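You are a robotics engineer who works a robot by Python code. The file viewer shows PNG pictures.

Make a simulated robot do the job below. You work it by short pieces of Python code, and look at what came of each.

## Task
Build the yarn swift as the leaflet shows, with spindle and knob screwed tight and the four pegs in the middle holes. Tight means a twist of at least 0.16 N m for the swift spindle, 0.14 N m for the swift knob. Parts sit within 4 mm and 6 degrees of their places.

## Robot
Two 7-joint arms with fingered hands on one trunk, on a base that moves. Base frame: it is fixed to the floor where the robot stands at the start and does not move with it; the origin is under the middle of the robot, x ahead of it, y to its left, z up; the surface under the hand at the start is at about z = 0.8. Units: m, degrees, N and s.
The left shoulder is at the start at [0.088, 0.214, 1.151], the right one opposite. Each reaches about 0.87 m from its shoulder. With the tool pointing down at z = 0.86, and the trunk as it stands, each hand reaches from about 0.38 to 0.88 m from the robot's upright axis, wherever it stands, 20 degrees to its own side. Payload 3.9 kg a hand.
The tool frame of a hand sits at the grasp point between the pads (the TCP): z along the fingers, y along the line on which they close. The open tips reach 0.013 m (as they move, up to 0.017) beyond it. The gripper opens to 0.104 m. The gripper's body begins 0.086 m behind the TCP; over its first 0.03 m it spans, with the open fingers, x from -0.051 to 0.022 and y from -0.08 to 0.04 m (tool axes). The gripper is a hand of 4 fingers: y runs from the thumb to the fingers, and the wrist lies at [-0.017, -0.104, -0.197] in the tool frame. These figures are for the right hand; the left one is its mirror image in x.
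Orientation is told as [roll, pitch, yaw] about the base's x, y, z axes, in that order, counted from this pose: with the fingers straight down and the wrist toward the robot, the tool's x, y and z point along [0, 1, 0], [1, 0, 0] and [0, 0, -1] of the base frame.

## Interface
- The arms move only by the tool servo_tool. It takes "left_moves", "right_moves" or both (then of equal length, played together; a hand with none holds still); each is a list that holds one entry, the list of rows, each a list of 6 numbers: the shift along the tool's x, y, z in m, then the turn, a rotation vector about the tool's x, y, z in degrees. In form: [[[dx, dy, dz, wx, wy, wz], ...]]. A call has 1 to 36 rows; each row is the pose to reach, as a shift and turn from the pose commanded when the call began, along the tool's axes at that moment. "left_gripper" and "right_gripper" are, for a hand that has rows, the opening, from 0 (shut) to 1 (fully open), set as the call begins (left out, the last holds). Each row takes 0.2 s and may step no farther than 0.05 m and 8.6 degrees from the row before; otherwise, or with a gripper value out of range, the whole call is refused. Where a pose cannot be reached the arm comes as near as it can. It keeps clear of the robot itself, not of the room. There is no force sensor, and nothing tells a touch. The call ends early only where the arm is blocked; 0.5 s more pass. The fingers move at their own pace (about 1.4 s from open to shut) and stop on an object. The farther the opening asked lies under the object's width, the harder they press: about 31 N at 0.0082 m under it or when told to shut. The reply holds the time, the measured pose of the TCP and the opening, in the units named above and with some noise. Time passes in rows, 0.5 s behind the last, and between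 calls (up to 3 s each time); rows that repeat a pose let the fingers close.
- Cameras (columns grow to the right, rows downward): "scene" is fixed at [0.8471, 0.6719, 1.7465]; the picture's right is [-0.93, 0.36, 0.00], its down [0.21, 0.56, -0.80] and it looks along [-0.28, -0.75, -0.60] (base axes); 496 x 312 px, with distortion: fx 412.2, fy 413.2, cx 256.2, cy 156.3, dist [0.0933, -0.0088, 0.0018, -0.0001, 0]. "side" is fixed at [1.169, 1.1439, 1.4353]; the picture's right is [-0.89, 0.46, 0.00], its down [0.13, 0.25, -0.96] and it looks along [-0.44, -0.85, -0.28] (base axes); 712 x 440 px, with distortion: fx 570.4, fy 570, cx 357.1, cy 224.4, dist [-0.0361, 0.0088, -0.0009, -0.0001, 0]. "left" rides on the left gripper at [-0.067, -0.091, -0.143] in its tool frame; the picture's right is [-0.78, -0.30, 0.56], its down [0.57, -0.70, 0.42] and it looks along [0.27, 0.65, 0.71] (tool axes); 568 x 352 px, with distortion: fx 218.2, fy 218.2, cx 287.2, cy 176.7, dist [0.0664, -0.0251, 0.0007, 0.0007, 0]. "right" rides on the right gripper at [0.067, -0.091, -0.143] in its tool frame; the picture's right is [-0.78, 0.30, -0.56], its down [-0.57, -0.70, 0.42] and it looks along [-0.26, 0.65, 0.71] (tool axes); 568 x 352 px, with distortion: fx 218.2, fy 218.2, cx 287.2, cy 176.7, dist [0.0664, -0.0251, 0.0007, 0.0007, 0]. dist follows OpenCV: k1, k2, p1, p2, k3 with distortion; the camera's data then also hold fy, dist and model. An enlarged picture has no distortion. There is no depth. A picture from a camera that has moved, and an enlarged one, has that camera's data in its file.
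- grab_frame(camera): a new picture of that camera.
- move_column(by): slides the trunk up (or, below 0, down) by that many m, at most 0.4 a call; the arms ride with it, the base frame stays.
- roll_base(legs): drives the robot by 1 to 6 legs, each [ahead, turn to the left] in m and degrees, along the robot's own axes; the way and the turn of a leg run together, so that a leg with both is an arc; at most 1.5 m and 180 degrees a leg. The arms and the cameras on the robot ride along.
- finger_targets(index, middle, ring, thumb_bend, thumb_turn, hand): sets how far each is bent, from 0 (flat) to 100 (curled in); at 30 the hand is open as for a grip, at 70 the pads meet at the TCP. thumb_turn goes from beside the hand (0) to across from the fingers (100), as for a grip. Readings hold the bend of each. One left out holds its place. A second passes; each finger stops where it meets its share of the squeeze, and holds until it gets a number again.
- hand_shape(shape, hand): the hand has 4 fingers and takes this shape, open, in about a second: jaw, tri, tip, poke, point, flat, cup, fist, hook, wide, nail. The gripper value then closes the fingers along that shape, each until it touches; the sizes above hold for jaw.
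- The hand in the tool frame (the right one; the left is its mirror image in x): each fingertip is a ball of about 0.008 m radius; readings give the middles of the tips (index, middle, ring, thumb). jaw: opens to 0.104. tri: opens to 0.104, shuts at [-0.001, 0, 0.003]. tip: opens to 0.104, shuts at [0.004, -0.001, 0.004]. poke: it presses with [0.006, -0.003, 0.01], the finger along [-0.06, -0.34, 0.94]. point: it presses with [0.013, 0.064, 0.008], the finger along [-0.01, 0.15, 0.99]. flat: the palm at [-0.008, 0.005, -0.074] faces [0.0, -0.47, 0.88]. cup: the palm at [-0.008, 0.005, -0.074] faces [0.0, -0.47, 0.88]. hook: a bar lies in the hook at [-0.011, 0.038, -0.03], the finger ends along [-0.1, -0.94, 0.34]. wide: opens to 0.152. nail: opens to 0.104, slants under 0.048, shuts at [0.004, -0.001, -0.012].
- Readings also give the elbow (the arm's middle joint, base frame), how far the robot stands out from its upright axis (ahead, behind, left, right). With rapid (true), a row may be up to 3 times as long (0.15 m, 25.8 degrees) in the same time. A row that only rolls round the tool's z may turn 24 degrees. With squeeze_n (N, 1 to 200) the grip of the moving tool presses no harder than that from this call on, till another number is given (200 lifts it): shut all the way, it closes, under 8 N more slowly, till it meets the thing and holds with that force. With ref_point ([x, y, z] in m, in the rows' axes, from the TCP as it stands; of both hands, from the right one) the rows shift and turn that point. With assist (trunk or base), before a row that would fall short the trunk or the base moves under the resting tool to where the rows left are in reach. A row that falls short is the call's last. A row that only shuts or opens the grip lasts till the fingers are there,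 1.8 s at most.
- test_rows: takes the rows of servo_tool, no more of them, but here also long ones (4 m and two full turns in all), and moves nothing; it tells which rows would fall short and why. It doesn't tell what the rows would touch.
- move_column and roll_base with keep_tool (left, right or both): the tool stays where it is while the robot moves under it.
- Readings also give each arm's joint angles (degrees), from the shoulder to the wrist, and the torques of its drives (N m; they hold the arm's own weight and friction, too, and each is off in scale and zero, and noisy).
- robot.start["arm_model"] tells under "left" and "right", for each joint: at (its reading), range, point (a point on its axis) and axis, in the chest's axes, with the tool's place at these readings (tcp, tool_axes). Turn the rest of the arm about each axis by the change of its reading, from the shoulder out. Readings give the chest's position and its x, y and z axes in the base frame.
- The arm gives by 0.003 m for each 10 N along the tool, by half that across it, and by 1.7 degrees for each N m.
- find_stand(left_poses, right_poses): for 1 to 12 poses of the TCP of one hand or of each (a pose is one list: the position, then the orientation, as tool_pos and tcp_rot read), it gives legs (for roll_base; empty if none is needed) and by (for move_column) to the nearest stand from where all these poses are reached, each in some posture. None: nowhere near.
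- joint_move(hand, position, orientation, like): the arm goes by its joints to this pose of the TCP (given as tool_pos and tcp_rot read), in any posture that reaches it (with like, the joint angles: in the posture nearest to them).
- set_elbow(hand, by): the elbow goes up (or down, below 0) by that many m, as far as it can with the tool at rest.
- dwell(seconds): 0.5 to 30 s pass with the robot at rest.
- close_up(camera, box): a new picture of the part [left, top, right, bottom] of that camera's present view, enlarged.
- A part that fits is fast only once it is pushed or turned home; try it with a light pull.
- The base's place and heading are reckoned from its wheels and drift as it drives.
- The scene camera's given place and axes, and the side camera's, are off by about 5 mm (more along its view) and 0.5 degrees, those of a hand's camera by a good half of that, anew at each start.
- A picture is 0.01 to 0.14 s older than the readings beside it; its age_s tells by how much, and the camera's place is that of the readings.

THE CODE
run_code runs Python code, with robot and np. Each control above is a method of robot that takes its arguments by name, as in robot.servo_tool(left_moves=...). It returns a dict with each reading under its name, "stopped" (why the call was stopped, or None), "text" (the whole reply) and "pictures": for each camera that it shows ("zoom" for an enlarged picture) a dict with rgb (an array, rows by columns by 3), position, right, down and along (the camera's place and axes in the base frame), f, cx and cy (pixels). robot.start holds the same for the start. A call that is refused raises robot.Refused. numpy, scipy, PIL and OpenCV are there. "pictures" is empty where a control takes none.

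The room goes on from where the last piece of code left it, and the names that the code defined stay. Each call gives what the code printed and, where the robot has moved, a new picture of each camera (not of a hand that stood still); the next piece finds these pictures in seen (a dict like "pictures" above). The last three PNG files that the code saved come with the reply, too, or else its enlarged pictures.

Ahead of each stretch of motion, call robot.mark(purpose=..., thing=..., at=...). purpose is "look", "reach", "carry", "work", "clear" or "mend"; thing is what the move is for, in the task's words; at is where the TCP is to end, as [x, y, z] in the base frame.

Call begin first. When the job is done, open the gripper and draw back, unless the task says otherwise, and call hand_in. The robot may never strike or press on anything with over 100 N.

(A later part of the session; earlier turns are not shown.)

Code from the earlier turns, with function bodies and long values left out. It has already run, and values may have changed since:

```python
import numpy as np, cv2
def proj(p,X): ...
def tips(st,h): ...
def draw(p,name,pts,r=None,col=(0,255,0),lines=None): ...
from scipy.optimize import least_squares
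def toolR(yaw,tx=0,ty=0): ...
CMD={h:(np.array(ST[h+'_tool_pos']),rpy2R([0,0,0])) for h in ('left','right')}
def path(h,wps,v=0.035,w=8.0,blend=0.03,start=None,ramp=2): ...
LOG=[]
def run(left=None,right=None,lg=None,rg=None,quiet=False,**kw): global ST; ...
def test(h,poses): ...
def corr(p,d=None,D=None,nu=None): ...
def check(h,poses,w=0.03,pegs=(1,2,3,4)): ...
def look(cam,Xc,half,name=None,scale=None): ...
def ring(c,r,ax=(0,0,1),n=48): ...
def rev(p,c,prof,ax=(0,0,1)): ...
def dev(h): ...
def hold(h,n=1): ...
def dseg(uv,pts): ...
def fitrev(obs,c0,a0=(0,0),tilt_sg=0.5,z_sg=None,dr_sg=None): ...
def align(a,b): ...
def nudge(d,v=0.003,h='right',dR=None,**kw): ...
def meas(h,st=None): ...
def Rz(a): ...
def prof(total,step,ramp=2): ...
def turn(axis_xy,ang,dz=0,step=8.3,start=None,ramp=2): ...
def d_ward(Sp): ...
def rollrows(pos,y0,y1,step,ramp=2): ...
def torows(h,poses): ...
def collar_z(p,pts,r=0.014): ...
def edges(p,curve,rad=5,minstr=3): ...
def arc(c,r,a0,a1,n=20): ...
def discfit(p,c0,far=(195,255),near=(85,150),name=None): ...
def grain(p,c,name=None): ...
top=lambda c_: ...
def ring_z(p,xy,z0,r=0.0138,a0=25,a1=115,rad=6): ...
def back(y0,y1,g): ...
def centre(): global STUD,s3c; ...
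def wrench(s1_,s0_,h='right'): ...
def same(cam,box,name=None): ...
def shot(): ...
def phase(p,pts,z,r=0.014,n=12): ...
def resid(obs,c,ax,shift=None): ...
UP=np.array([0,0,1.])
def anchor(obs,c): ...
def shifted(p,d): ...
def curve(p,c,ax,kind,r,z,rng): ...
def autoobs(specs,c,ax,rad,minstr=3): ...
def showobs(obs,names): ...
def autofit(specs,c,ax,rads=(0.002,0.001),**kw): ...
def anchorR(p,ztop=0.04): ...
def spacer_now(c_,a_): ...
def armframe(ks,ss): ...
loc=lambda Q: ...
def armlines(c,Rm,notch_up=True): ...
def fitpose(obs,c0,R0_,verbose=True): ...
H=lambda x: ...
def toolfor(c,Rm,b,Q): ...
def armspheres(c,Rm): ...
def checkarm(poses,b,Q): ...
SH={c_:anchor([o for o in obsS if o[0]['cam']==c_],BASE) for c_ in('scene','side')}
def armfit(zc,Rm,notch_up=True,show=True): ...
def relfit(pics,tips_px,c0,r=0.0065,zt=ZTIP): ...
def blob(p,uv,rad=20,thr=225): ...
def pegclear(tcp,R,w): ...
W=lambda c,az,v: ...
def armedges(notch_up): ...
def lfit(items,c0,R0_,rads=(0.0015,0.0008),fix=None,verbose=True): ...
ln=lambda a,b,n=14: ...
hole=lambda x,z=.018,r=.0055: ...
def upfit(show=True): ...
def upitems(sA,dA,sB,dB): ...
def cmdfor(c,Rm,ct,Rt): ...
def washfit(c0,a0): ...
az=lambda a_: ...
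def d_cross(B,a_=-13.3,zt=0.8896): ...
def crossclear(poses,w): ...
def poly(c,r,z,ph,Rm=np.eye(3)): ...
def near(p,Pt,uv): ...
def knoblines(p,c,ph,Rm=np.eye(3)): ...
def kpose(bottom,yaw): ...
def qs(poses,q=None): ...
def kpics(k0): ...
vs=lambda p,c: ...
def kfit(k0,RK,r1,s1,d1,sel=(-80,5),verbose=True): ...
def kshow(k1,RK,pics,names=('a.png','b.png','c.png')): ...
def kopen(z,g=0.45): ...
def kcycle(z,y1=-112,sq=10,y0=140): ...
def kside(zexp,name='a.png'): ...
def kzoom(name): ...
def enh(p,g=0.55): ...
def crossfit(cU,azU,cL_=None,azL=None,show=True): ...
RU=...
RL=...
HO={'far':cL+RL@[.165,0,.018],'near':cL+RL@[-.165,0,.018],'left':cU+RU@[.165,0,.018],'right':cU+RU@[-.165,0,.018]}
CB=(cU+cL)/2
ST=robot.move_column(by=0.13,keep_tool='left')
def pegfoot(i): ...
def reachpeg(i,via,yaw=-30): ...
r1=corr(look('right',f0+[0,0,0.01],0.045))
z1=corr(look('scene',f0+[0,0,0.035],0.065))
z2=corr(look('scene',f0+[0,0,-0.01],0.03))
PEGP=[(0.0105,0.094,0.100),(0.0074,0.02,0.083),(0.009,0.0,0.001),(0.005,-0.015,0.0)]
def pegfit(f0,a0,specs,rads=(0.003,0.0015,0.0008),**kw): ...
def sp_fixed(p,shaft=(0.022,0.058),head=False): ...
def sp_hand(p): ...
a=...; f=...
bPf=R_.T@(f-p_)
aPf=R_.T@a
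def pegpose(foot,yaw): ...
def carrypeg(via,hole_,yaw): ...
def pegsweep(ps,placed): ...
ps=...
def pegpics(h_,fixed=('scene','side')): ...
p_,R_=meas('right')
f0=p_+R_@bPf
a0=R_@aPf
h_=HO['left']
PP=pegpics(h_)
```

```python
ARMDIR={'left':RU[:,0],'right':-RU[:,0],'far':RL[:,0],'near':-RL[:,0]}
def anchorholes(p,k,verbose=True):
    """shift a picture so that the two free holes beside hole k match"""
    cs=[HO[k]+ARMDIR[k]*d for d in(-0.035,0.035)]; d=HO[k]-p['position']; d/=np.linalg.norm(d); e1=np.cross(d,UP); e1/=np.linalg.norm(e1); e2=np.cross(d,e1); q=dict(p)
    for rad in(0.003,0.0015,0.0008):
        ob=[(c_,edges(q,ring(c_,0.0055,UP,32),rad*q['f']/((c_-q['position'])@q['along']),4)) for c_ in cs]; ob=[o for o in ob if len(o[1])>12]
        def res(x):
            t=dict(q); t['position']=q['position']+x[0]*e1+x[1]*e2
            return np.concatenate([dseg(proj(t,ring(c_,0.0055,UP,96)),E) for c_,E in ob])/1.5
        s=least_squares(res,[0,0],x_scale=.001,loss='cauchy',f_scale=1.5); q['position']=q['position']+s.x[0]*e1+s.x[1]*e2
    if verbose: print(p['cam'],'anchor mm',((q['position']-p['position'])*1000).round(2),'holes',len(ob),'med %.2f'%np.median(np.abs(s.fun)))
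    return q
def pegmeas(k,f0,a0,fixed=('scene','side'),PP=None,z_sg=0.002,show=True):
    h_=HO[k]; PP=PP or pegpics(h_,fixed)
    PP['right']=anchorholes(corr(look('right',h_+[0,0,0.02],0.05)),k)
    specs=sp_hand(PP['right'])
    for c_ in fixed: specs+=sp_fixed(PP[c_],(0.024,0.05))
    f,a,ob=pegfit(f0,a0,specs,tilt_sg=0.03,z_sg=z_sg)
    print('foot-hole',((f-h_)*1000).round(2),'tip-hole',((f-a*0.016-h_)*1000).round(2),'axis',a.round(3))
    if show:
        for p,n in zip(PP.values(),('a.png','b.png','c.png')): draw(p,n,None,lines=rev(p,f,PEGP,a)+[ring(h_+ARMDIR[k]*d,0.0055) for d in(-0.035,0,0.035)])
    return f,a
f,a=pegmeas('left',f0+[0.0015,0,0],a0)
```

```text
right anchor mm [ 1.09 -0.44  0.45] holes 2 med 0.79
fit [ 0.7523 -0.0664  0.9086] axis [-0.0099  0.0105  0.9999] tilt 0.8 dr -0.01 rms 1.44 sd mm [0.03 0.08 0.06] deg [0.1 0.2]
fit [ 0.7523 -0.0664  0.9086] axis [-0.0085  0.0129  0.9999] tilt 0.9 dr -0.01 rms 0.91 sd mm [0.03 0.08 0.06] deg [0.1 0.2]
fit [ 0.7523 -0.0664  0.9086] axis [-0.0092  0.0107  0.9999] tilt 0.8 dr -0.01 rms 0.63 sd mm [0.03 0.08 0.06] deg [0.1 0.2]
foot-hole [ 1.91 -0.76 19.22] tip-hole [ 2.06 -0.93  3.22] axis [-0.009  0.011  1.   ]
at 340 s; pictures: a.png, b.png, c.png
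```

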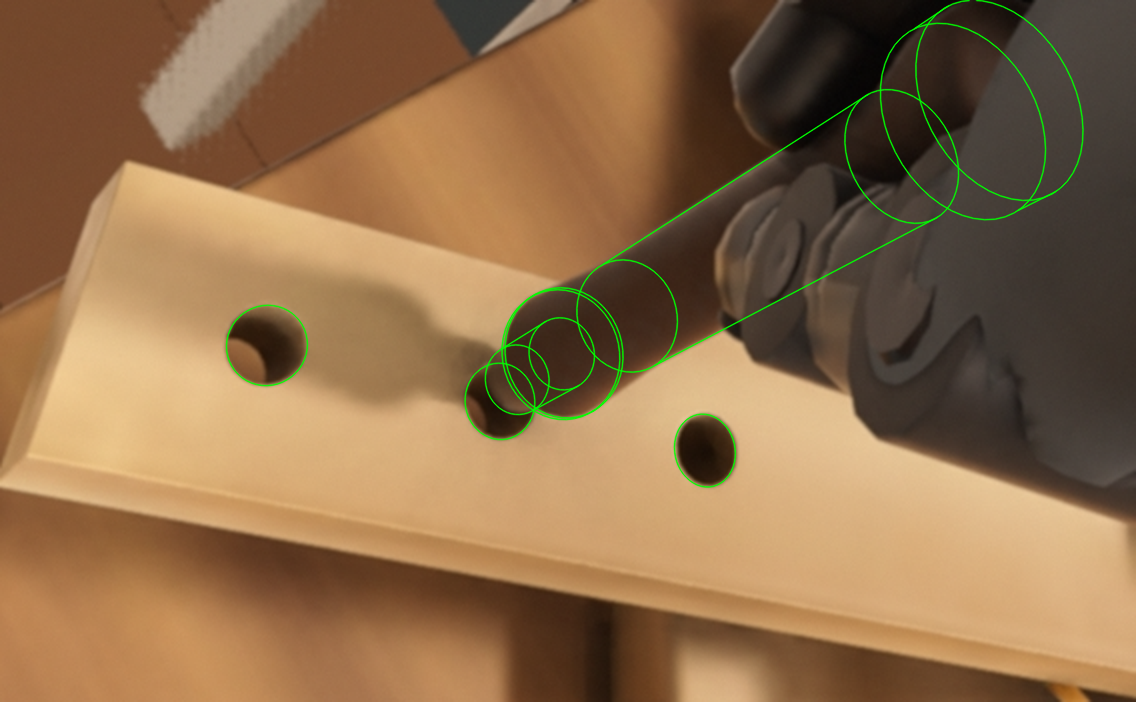

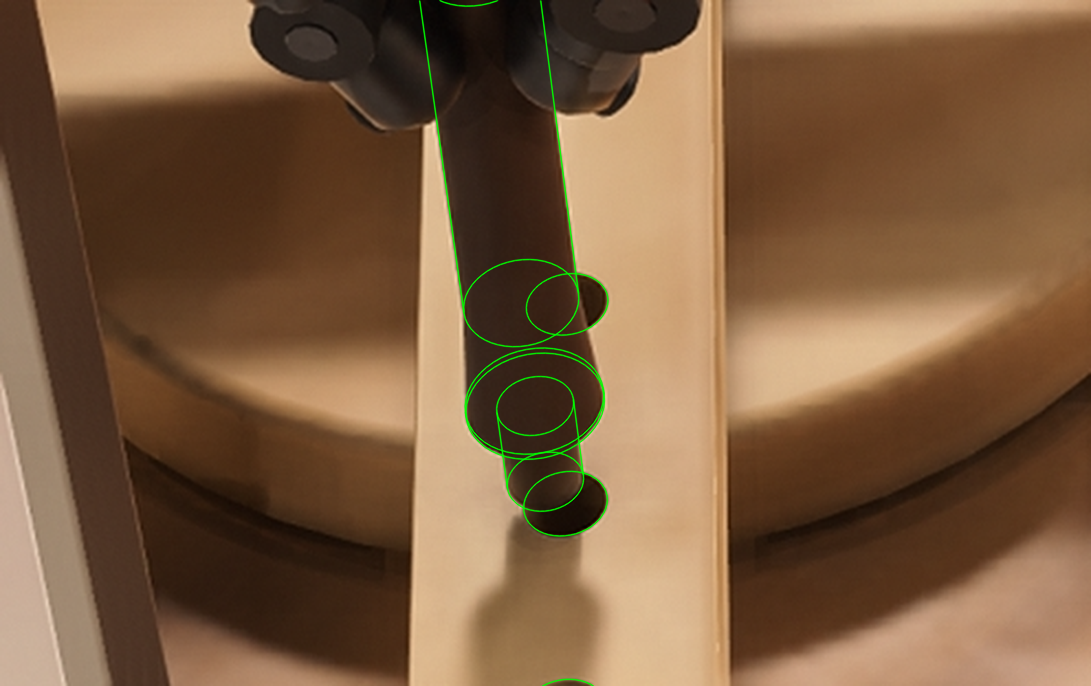

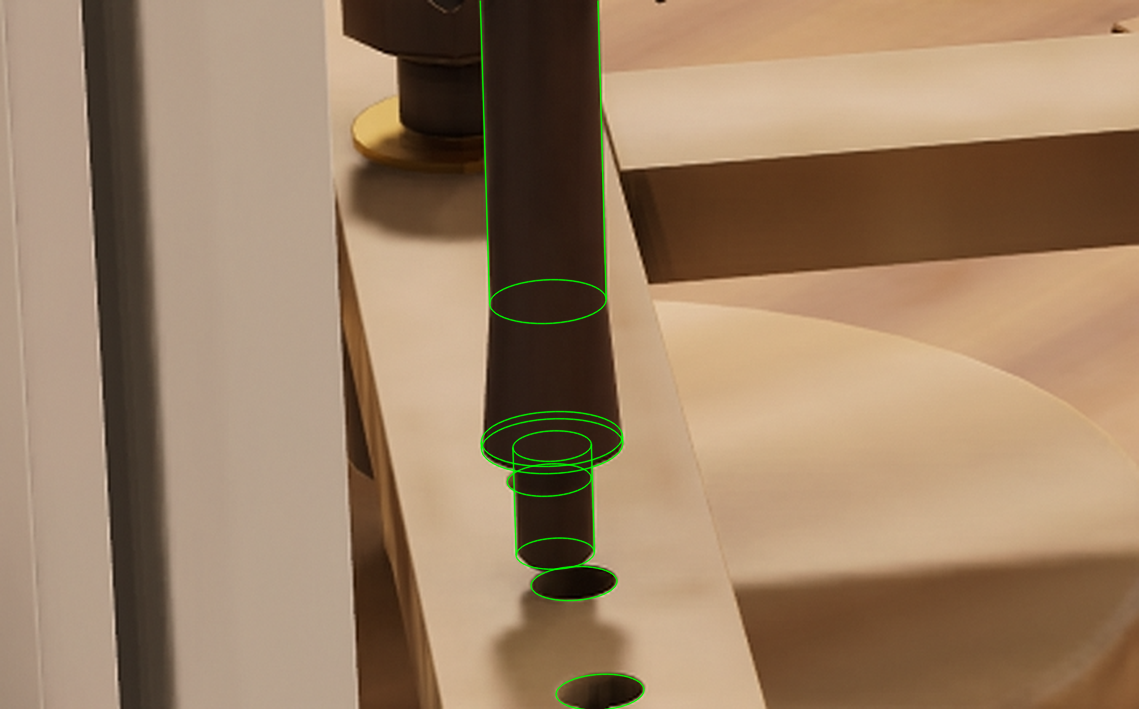

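```python
def pegcmd(f,a,ft): pc,Rc=CMD['right']; A_=align(a,UP); return np.array(ft)+A_@(pc-f),A_@Rc
h_=HO['left']; a1=pegcmd(f,a,h_+[0,0,0.0180]); a2=pegcmd(f,a,h_+[0,0,0.008]); L0=LOG[-1]
run(right=[(CMD['right'][0]*0.4+a1[0]*0.6,a1[1]),a1]+path('right',[(*a2,0.0025)],start=a1,ramp=1)); print(wrench(LOG[-1],L0))
def pegcheck(k,fixed=('scene','side'),dz=0.025):
    h_=HO[k]; PP={'right':corr(look('right',h_+[0,0,0.02],0.05))}
    for c_ in fixed: PP[c_]=shifted(look(c_,h_+[0,0,dz],0.05),SH[c_])
    for p,n in zip(PP.values(),('a.png','b.png','c.png')): draw(p,n,None,lines=[ring(h_+ARMDIR[k]*d,0.0055) for d in(-0.035,0.035)])
    return PP
PP=pegcheck('left')
```

```text
right t=341.5 pos [ 0.752  -0.0632  0.9754] rot [-0.5, -3.0, -30.1] dev mm [ 2.  -0.7 -0.5] deg [-0.15  0.02 -0.09] w 0.0065 
   q [13.0, 12.2, -52.7, 89.1, -20.1, -70.9, 70.6] tau [8.42, -2.72, 3.56, 7.94, -1.43, 0.42, 0.05] elbow [0.3284, -0.1565, 1.1761] chest z 1.4526 stopped None
(array([-0.4, -0.5, -1. ]), array([ 0.07, -0.12,  0.04]), array([1.08, 0.11]))
at 342 s; pictures: scene, right, side, a.png, b.png, c.png
```

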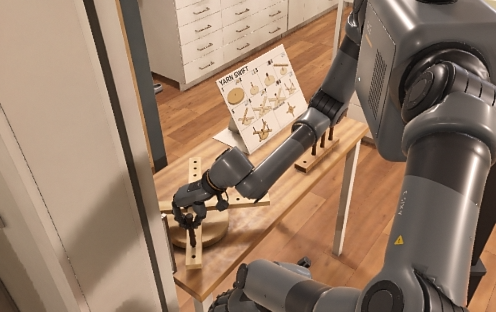

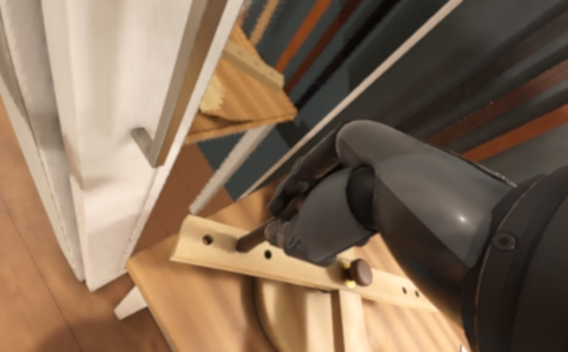

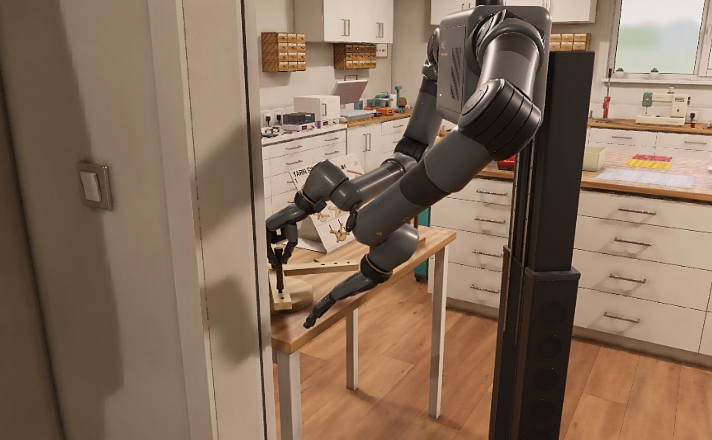

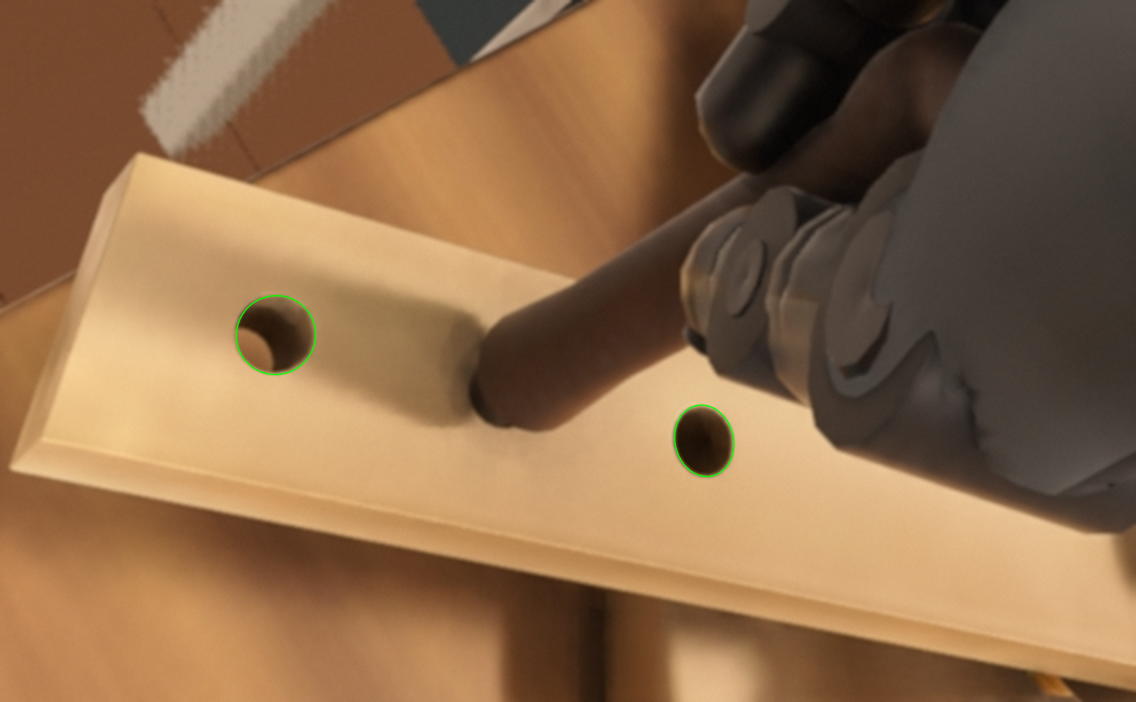

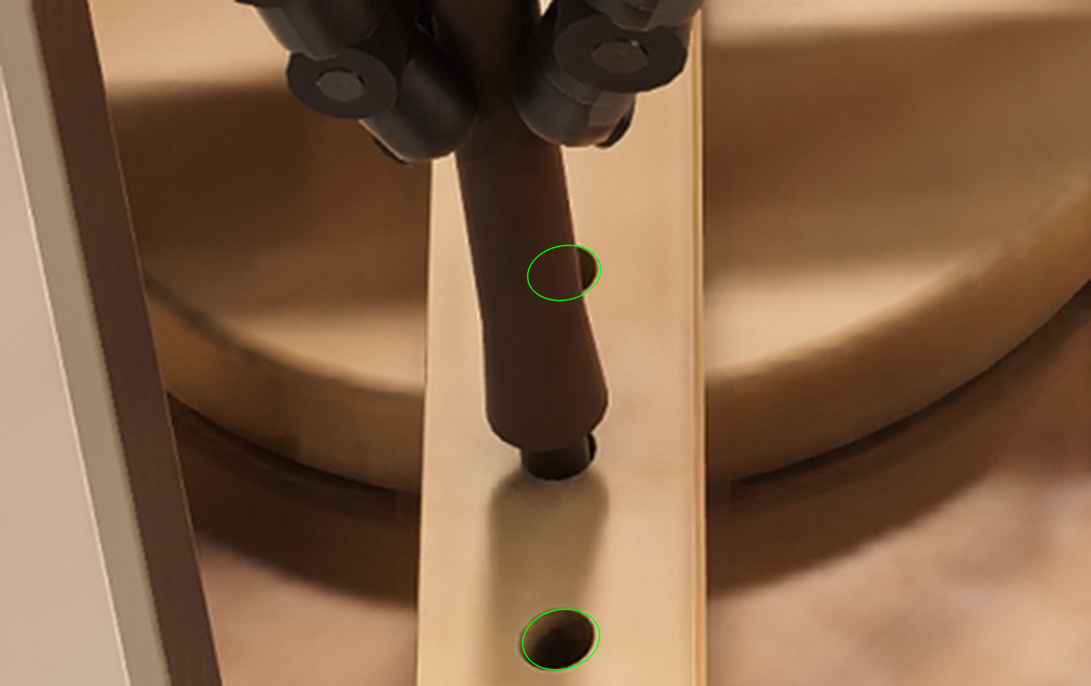

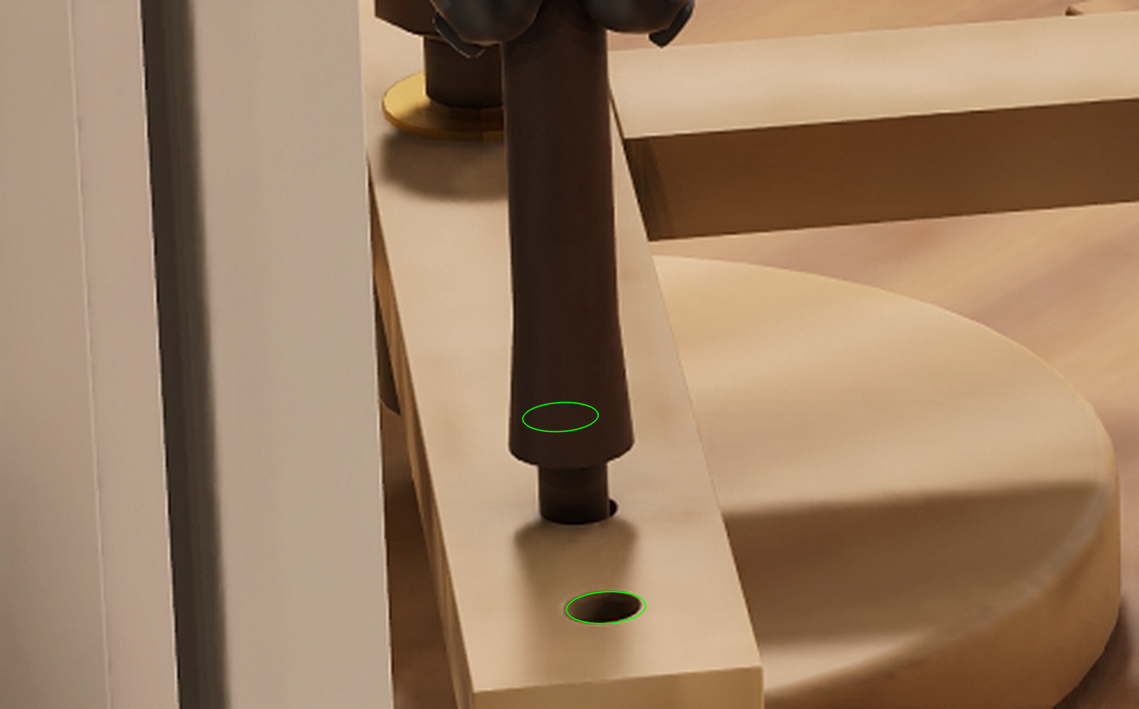

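```python
import inspect
s0=ST
robot.mark(purpose='carry',thing='peg',at=list(CMD['right'][0]+[-0.001,0,-0.010]))
nudge([-0.001,0,-0.010],v=0.004)
print(wrench(ST,s0), dev('right')*1000)
PP=pegcheck('left',dz=0.015)
```

```text
right t=342.6 pos [ 0.7507 -0.0644  0.9655] rot [-0.3, -3.0, -30.0] dev mm [ 1.7 -2.  -0.3] deg [-0.11 -0.08  0.01] w 0.0065 
   q [12.7, 12.1, -53.0, 87.6, -20.6, -69.4, 71.4] tau [8.56, -3.26, 3.45, 7.28, -1.48, 0.42, 0.06] elbow [0.3256, -0.1555, 1.1759] chest z 1.4526 stopped None
(array([ 0.9,  0.2, -0.8]), array([-0.09,  0.02, -0.07]), array([1.1 , 0.11])) [ 1.7358 -2.0128 -0.3329]
at 343 s; pictures: scene, right, side, a.png, b.png, c.png
```

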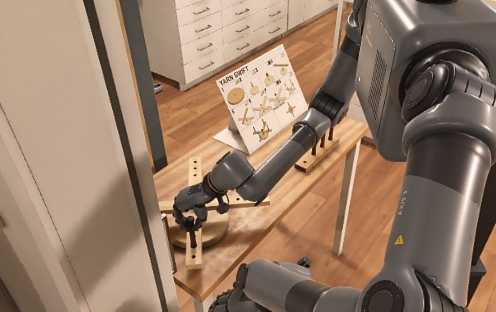

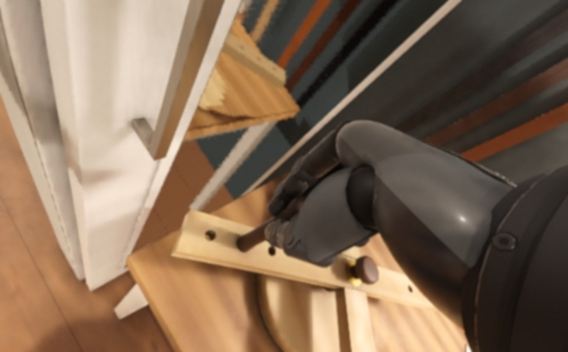

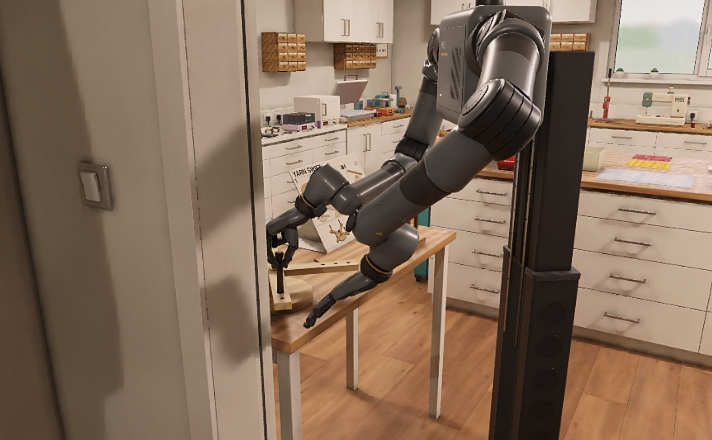

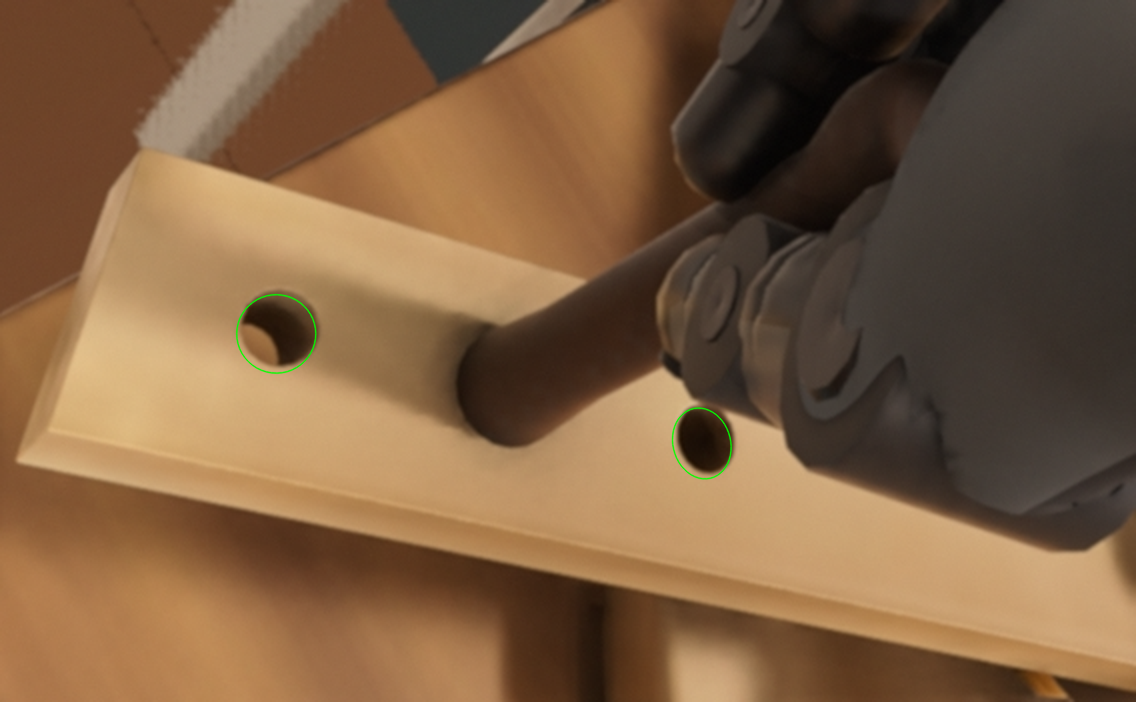

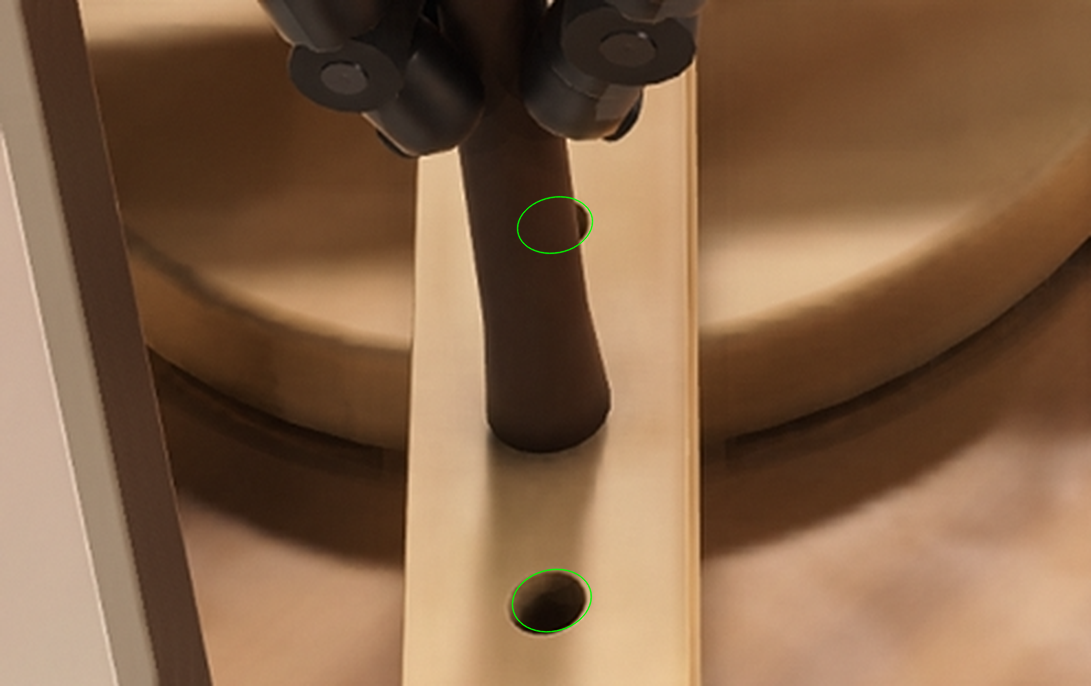

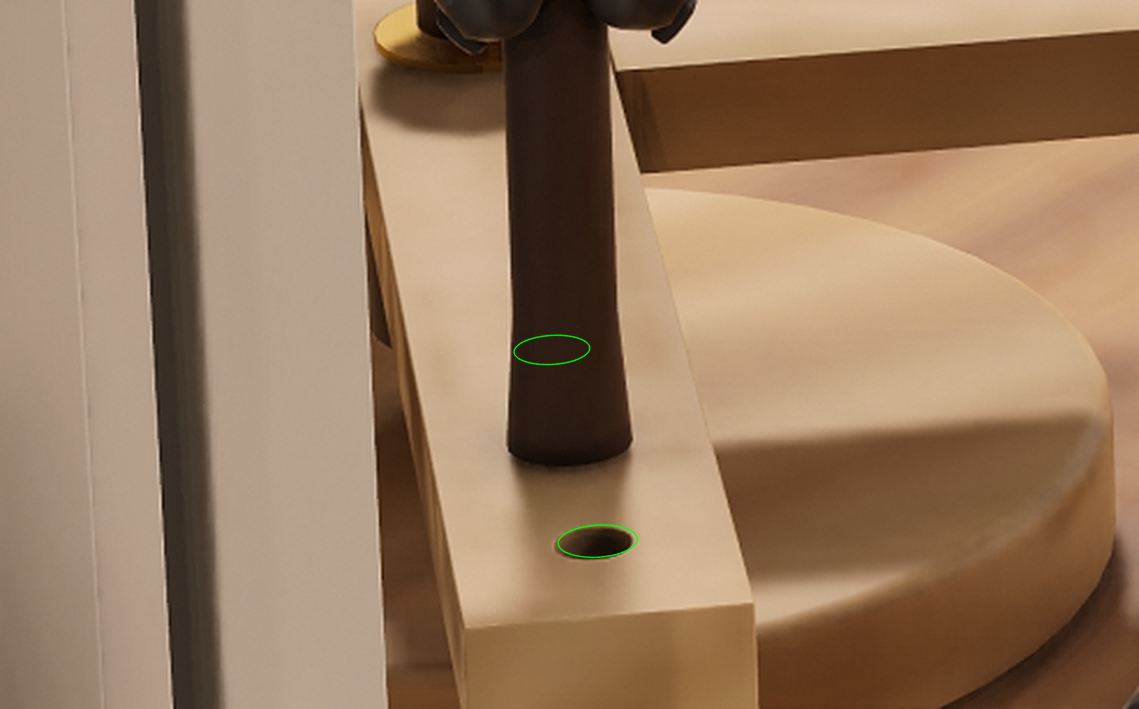

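```python
s1=ST
robot.mark(purpose='work',thing='peg',at=list(CMD['right'][0]+[0,0,-0.0025]))
nudge([0,0.0005,-0.0025],v=0.002)
print(wrench(ST,s1), wrench(ST,s0), dev('right')*1000)
PP=pegcheck('left',dz=0.015)
```

```text
right t=343.6 pos [ 0.7516 -0.0622  0.9606] rot [-0.4, -3.0, -30.1] dev mm [ 2.6 -0.3 -2.7] deg [-0.13  0.02 -0.11] w 0.0065 
   q [12.8, 11.8, -53.1, 86.6, -20.9, -68.9, 71.9] tau [8.85, -3.39, 3.18, 7.8, -1.39, 0.38, 0.08] elbow [0.3267, -0.1552, 1.1788] chest z 1.4526 stopped None
(array([-1. ,  0.5,  1.1]), array([ 0.03,  0.03, -0.02]), array([1.11, 0.11])) (array([-0.1,  0.7,  0.3]), array([-0.06,  0.05, -0.09]), array([1.11, 0.11])) [ 2.5866 -0.3126 -2.7435]
at 344 s; pictures: scene, right, side, a.png, b.png, c.png
```

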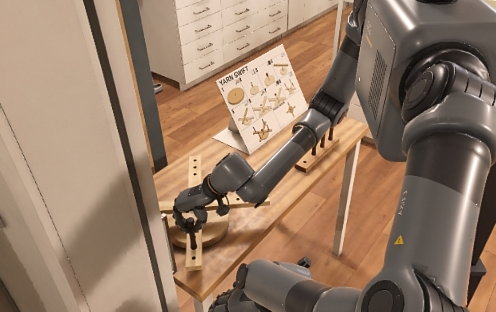

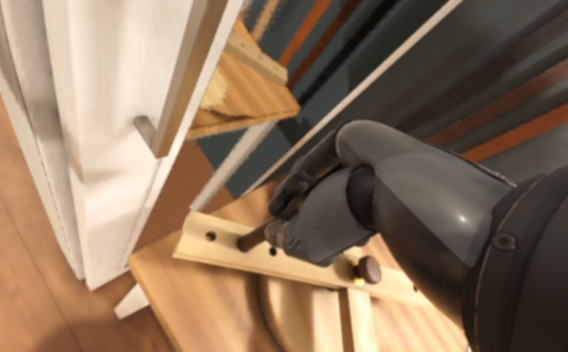

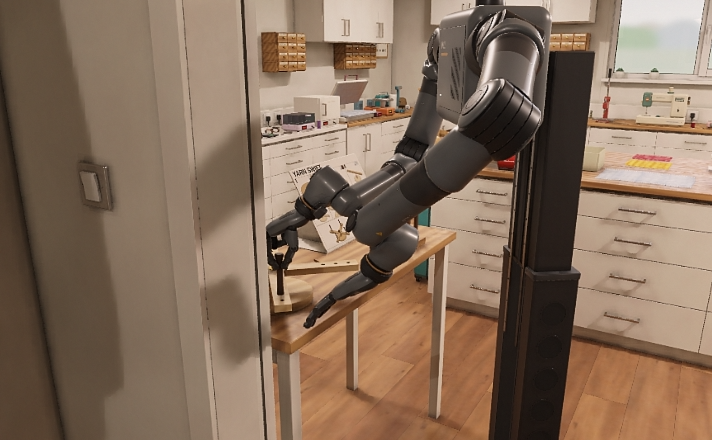

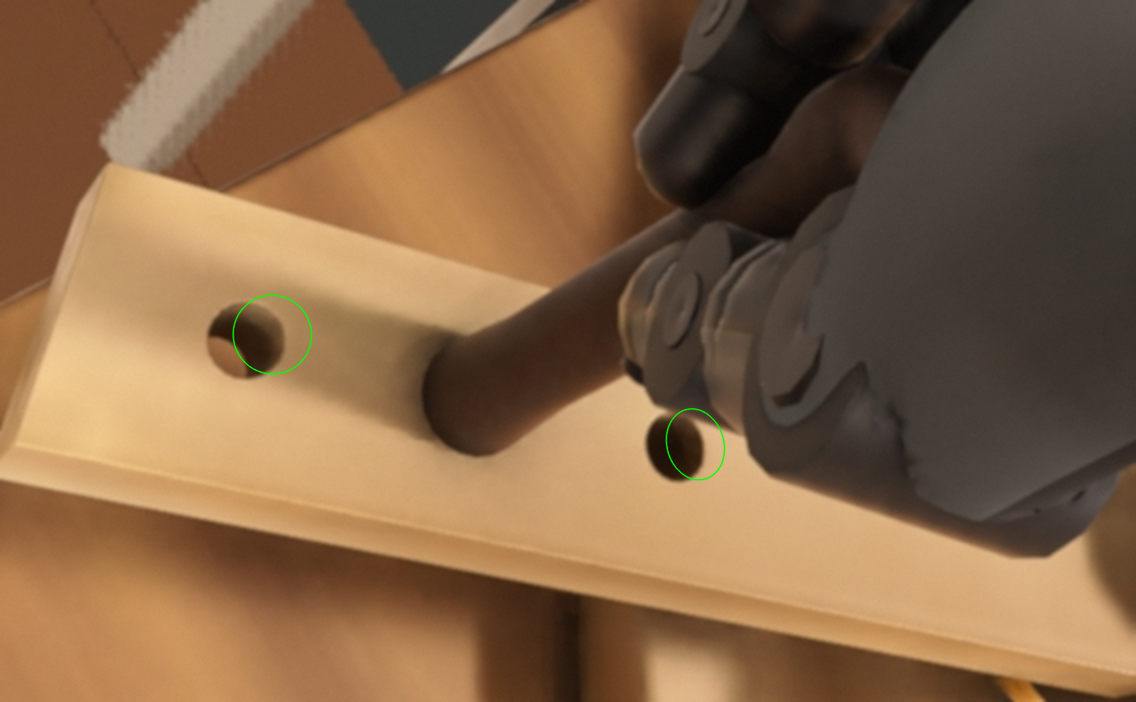

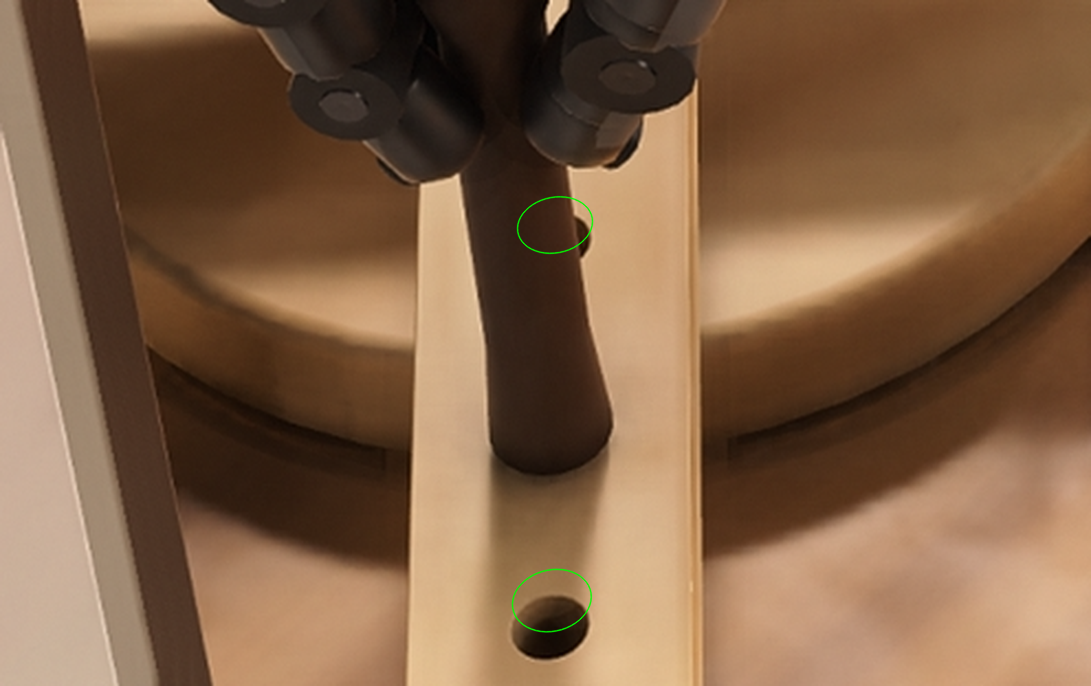

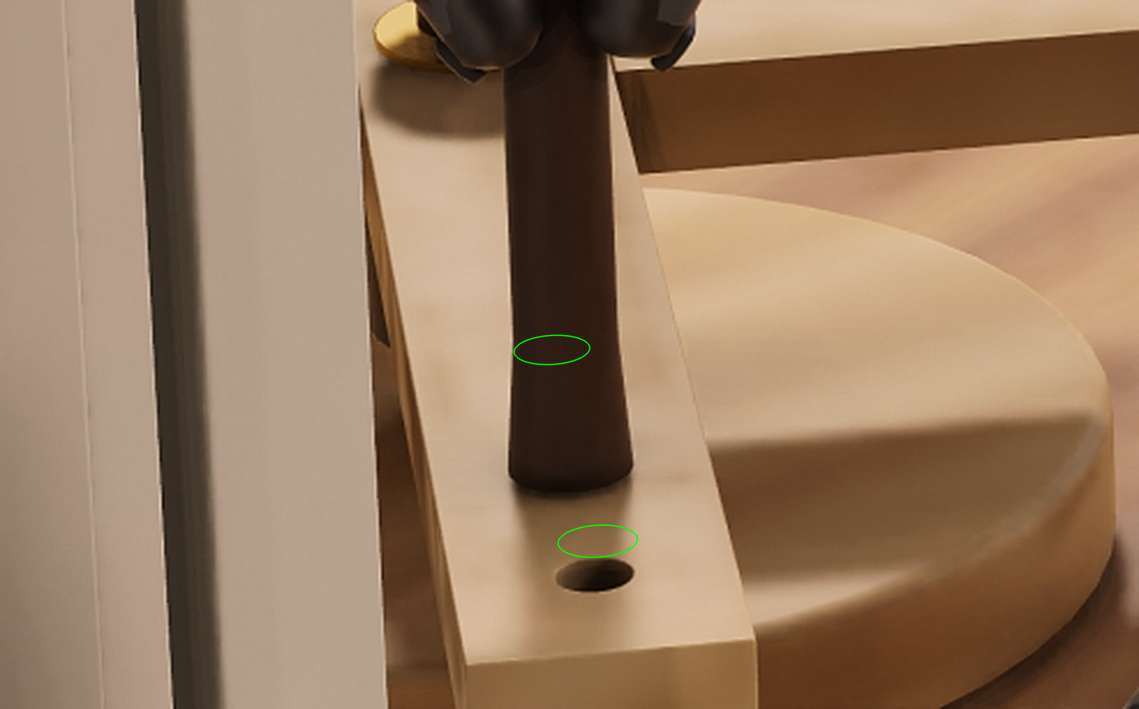

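```python
s2=ST
robot.mark(purpose='work',thing='peg',at=list(CMD['right'][0]+[0,0,0.008]))
nudge([0,0,0.008],v=0.003)
print(wrench(ST,s2), wrench(ST,s0), dev('right')*1000)
PP=pegcheck('left',dz=0.015)
```

```text
right t=344.6 pos [ 0.7506 -0.0629  0.9694] rot [-0.4, -3.0, -30.1] dev mm [ 1.6 -1.  -1.9] deg [-0.18 -0.   -0.11] w 0.0065 
   q [12.6, 12.0, -52.8, 88.2, -20.6, -70.1, 71.0] tau [8.83, -3.34, 3.28, 7.93, -1.32, 0.32, 0.0] elbow [0.3244, -0.1556, 1.176] chest z 1.4526 stopped None
(array([-0.7, -0.1,  0.4]), array([0.03, 0.03, 0.08]), array([1.09, 0.11])) (array([-0.8,  0.6,  0.7]), array([-0.03,  0.09, -0.  ]), array([1.09, 0.11])) [ 1.627  -0.9704 -1.9449]
at 345 s; pictures: scene, right, side, a.png, b.png, c.png
```

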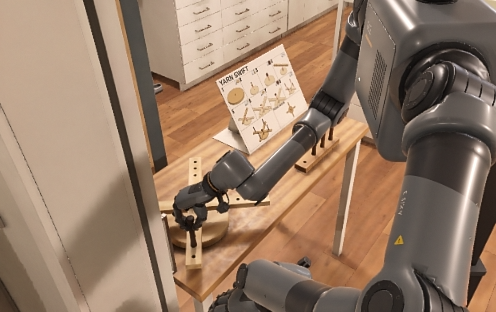

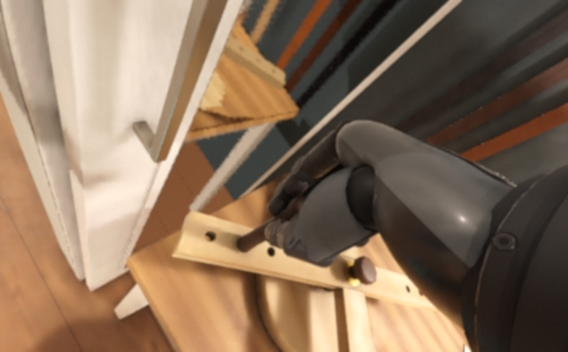

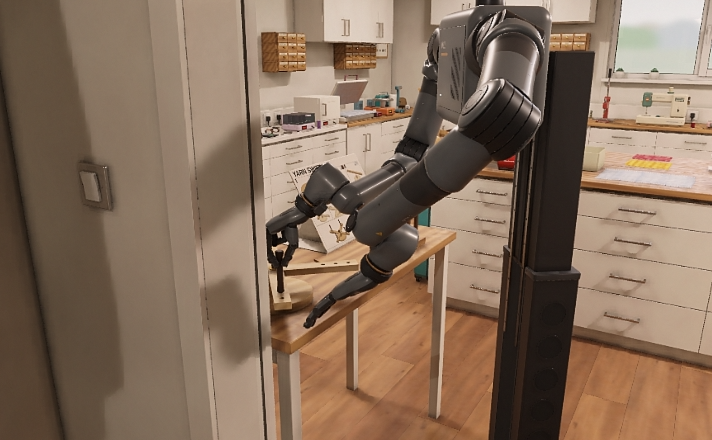

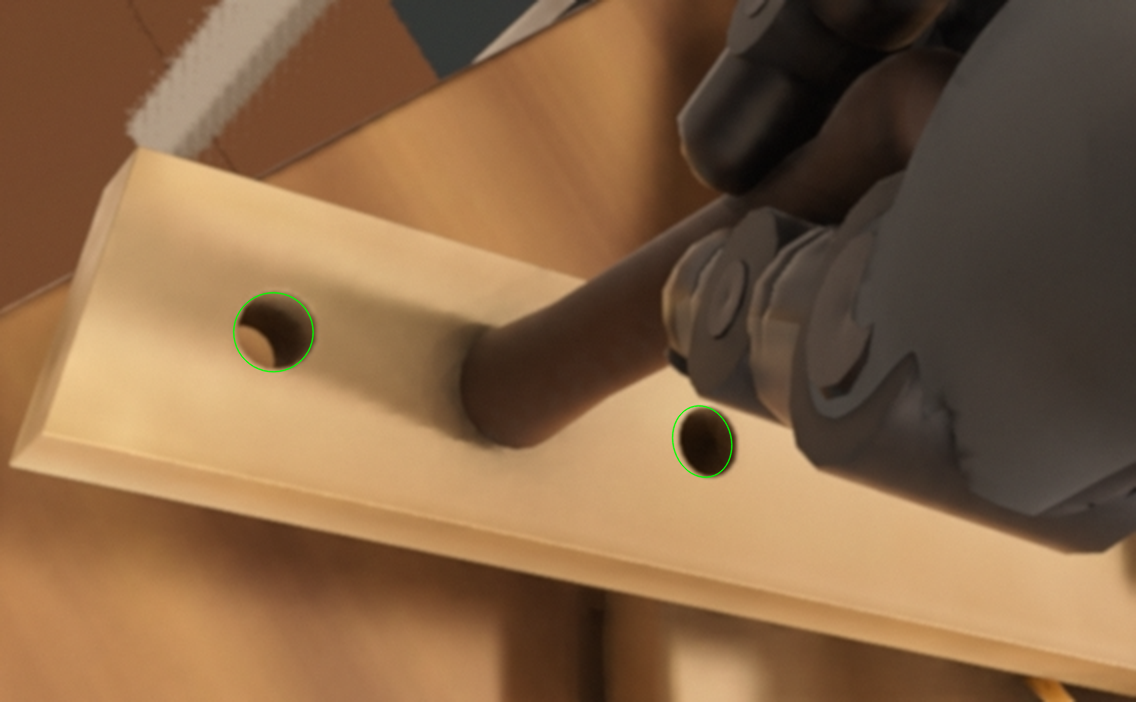

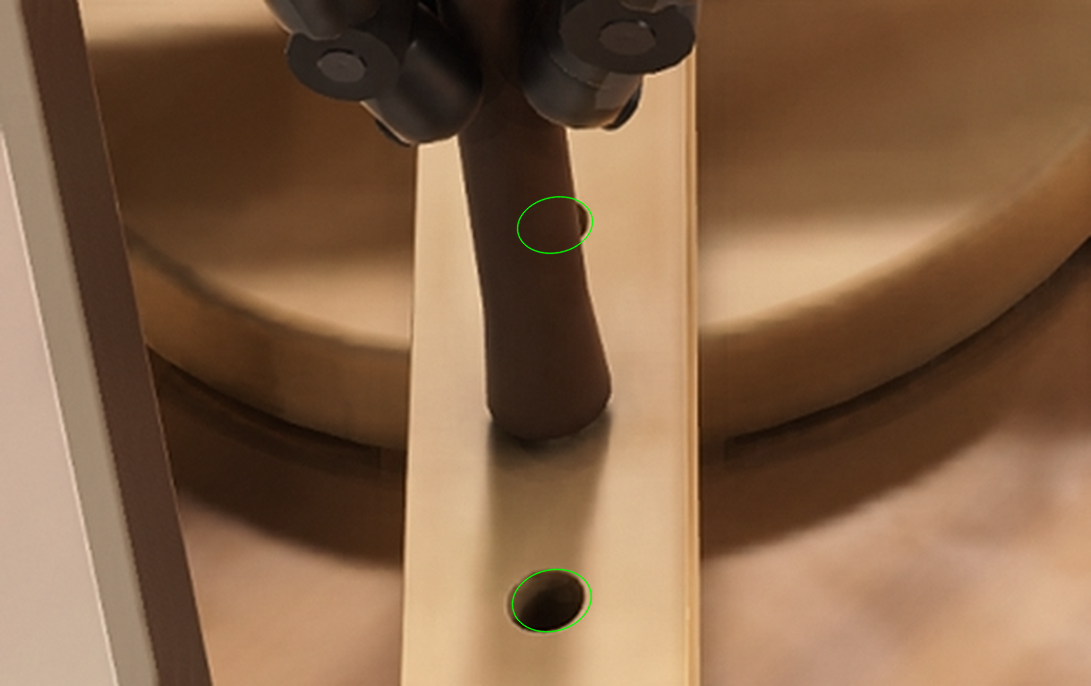

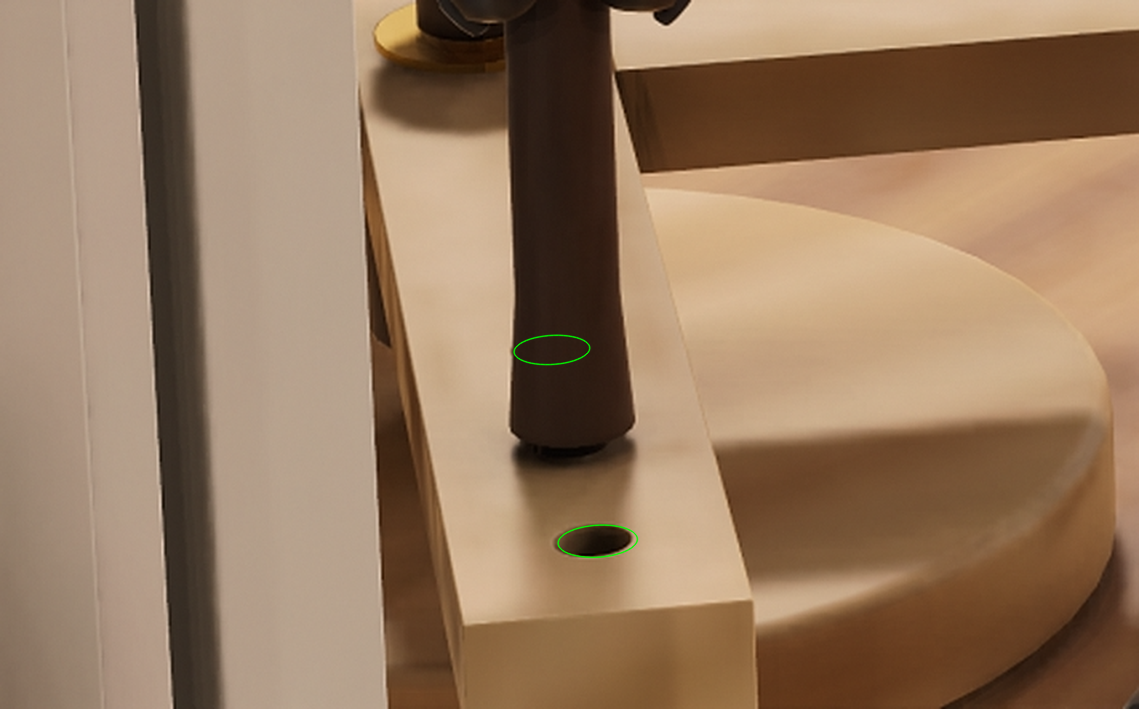

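```python
robot.mark(purpose='carry',thing='peg',at=list(CMD['right'][0]+[0,0,-0.004]))
nudge([-0.0003,0,-0.004],v=0.003,quiet=True)
robot.mark(purpose='clear',thing='peg',at=list(CMD['right'][0]))
run(right=hold('right'),rg=0.37)
print(tips(ST,'right'))
PP=pegcheck('left',dz=0.04)
```

```text
right t=347.0 pos [ 0.7499 -0.0622  0.9665] rot [-0.4, -3.0, -30.1] dev mm [ 1.2 -0.3 -0.8] deg [-0.12  0.01 -0.08] w 0.039 
   q [12.6, 11.8, -53.0, 87.6, -20.9, -69.6, 71.4] tau [8.95, -3.33, 3.35, 8.11, -1.44, 0.28, -0.02] elbow [0.3267, -0.1543, 1.1748] chest z 1.4526 stopped None
[[ 0.7771 -0.0679  0.9644]
 [ 0.768  -0.0848  0.9646]
 [ 0.7262 -0.0828  1.0205]
 [ 0.7259 -0.0481  0.9625]]
at 347 s; pictures: scene, right, side, a.png, b.png, c.png
```

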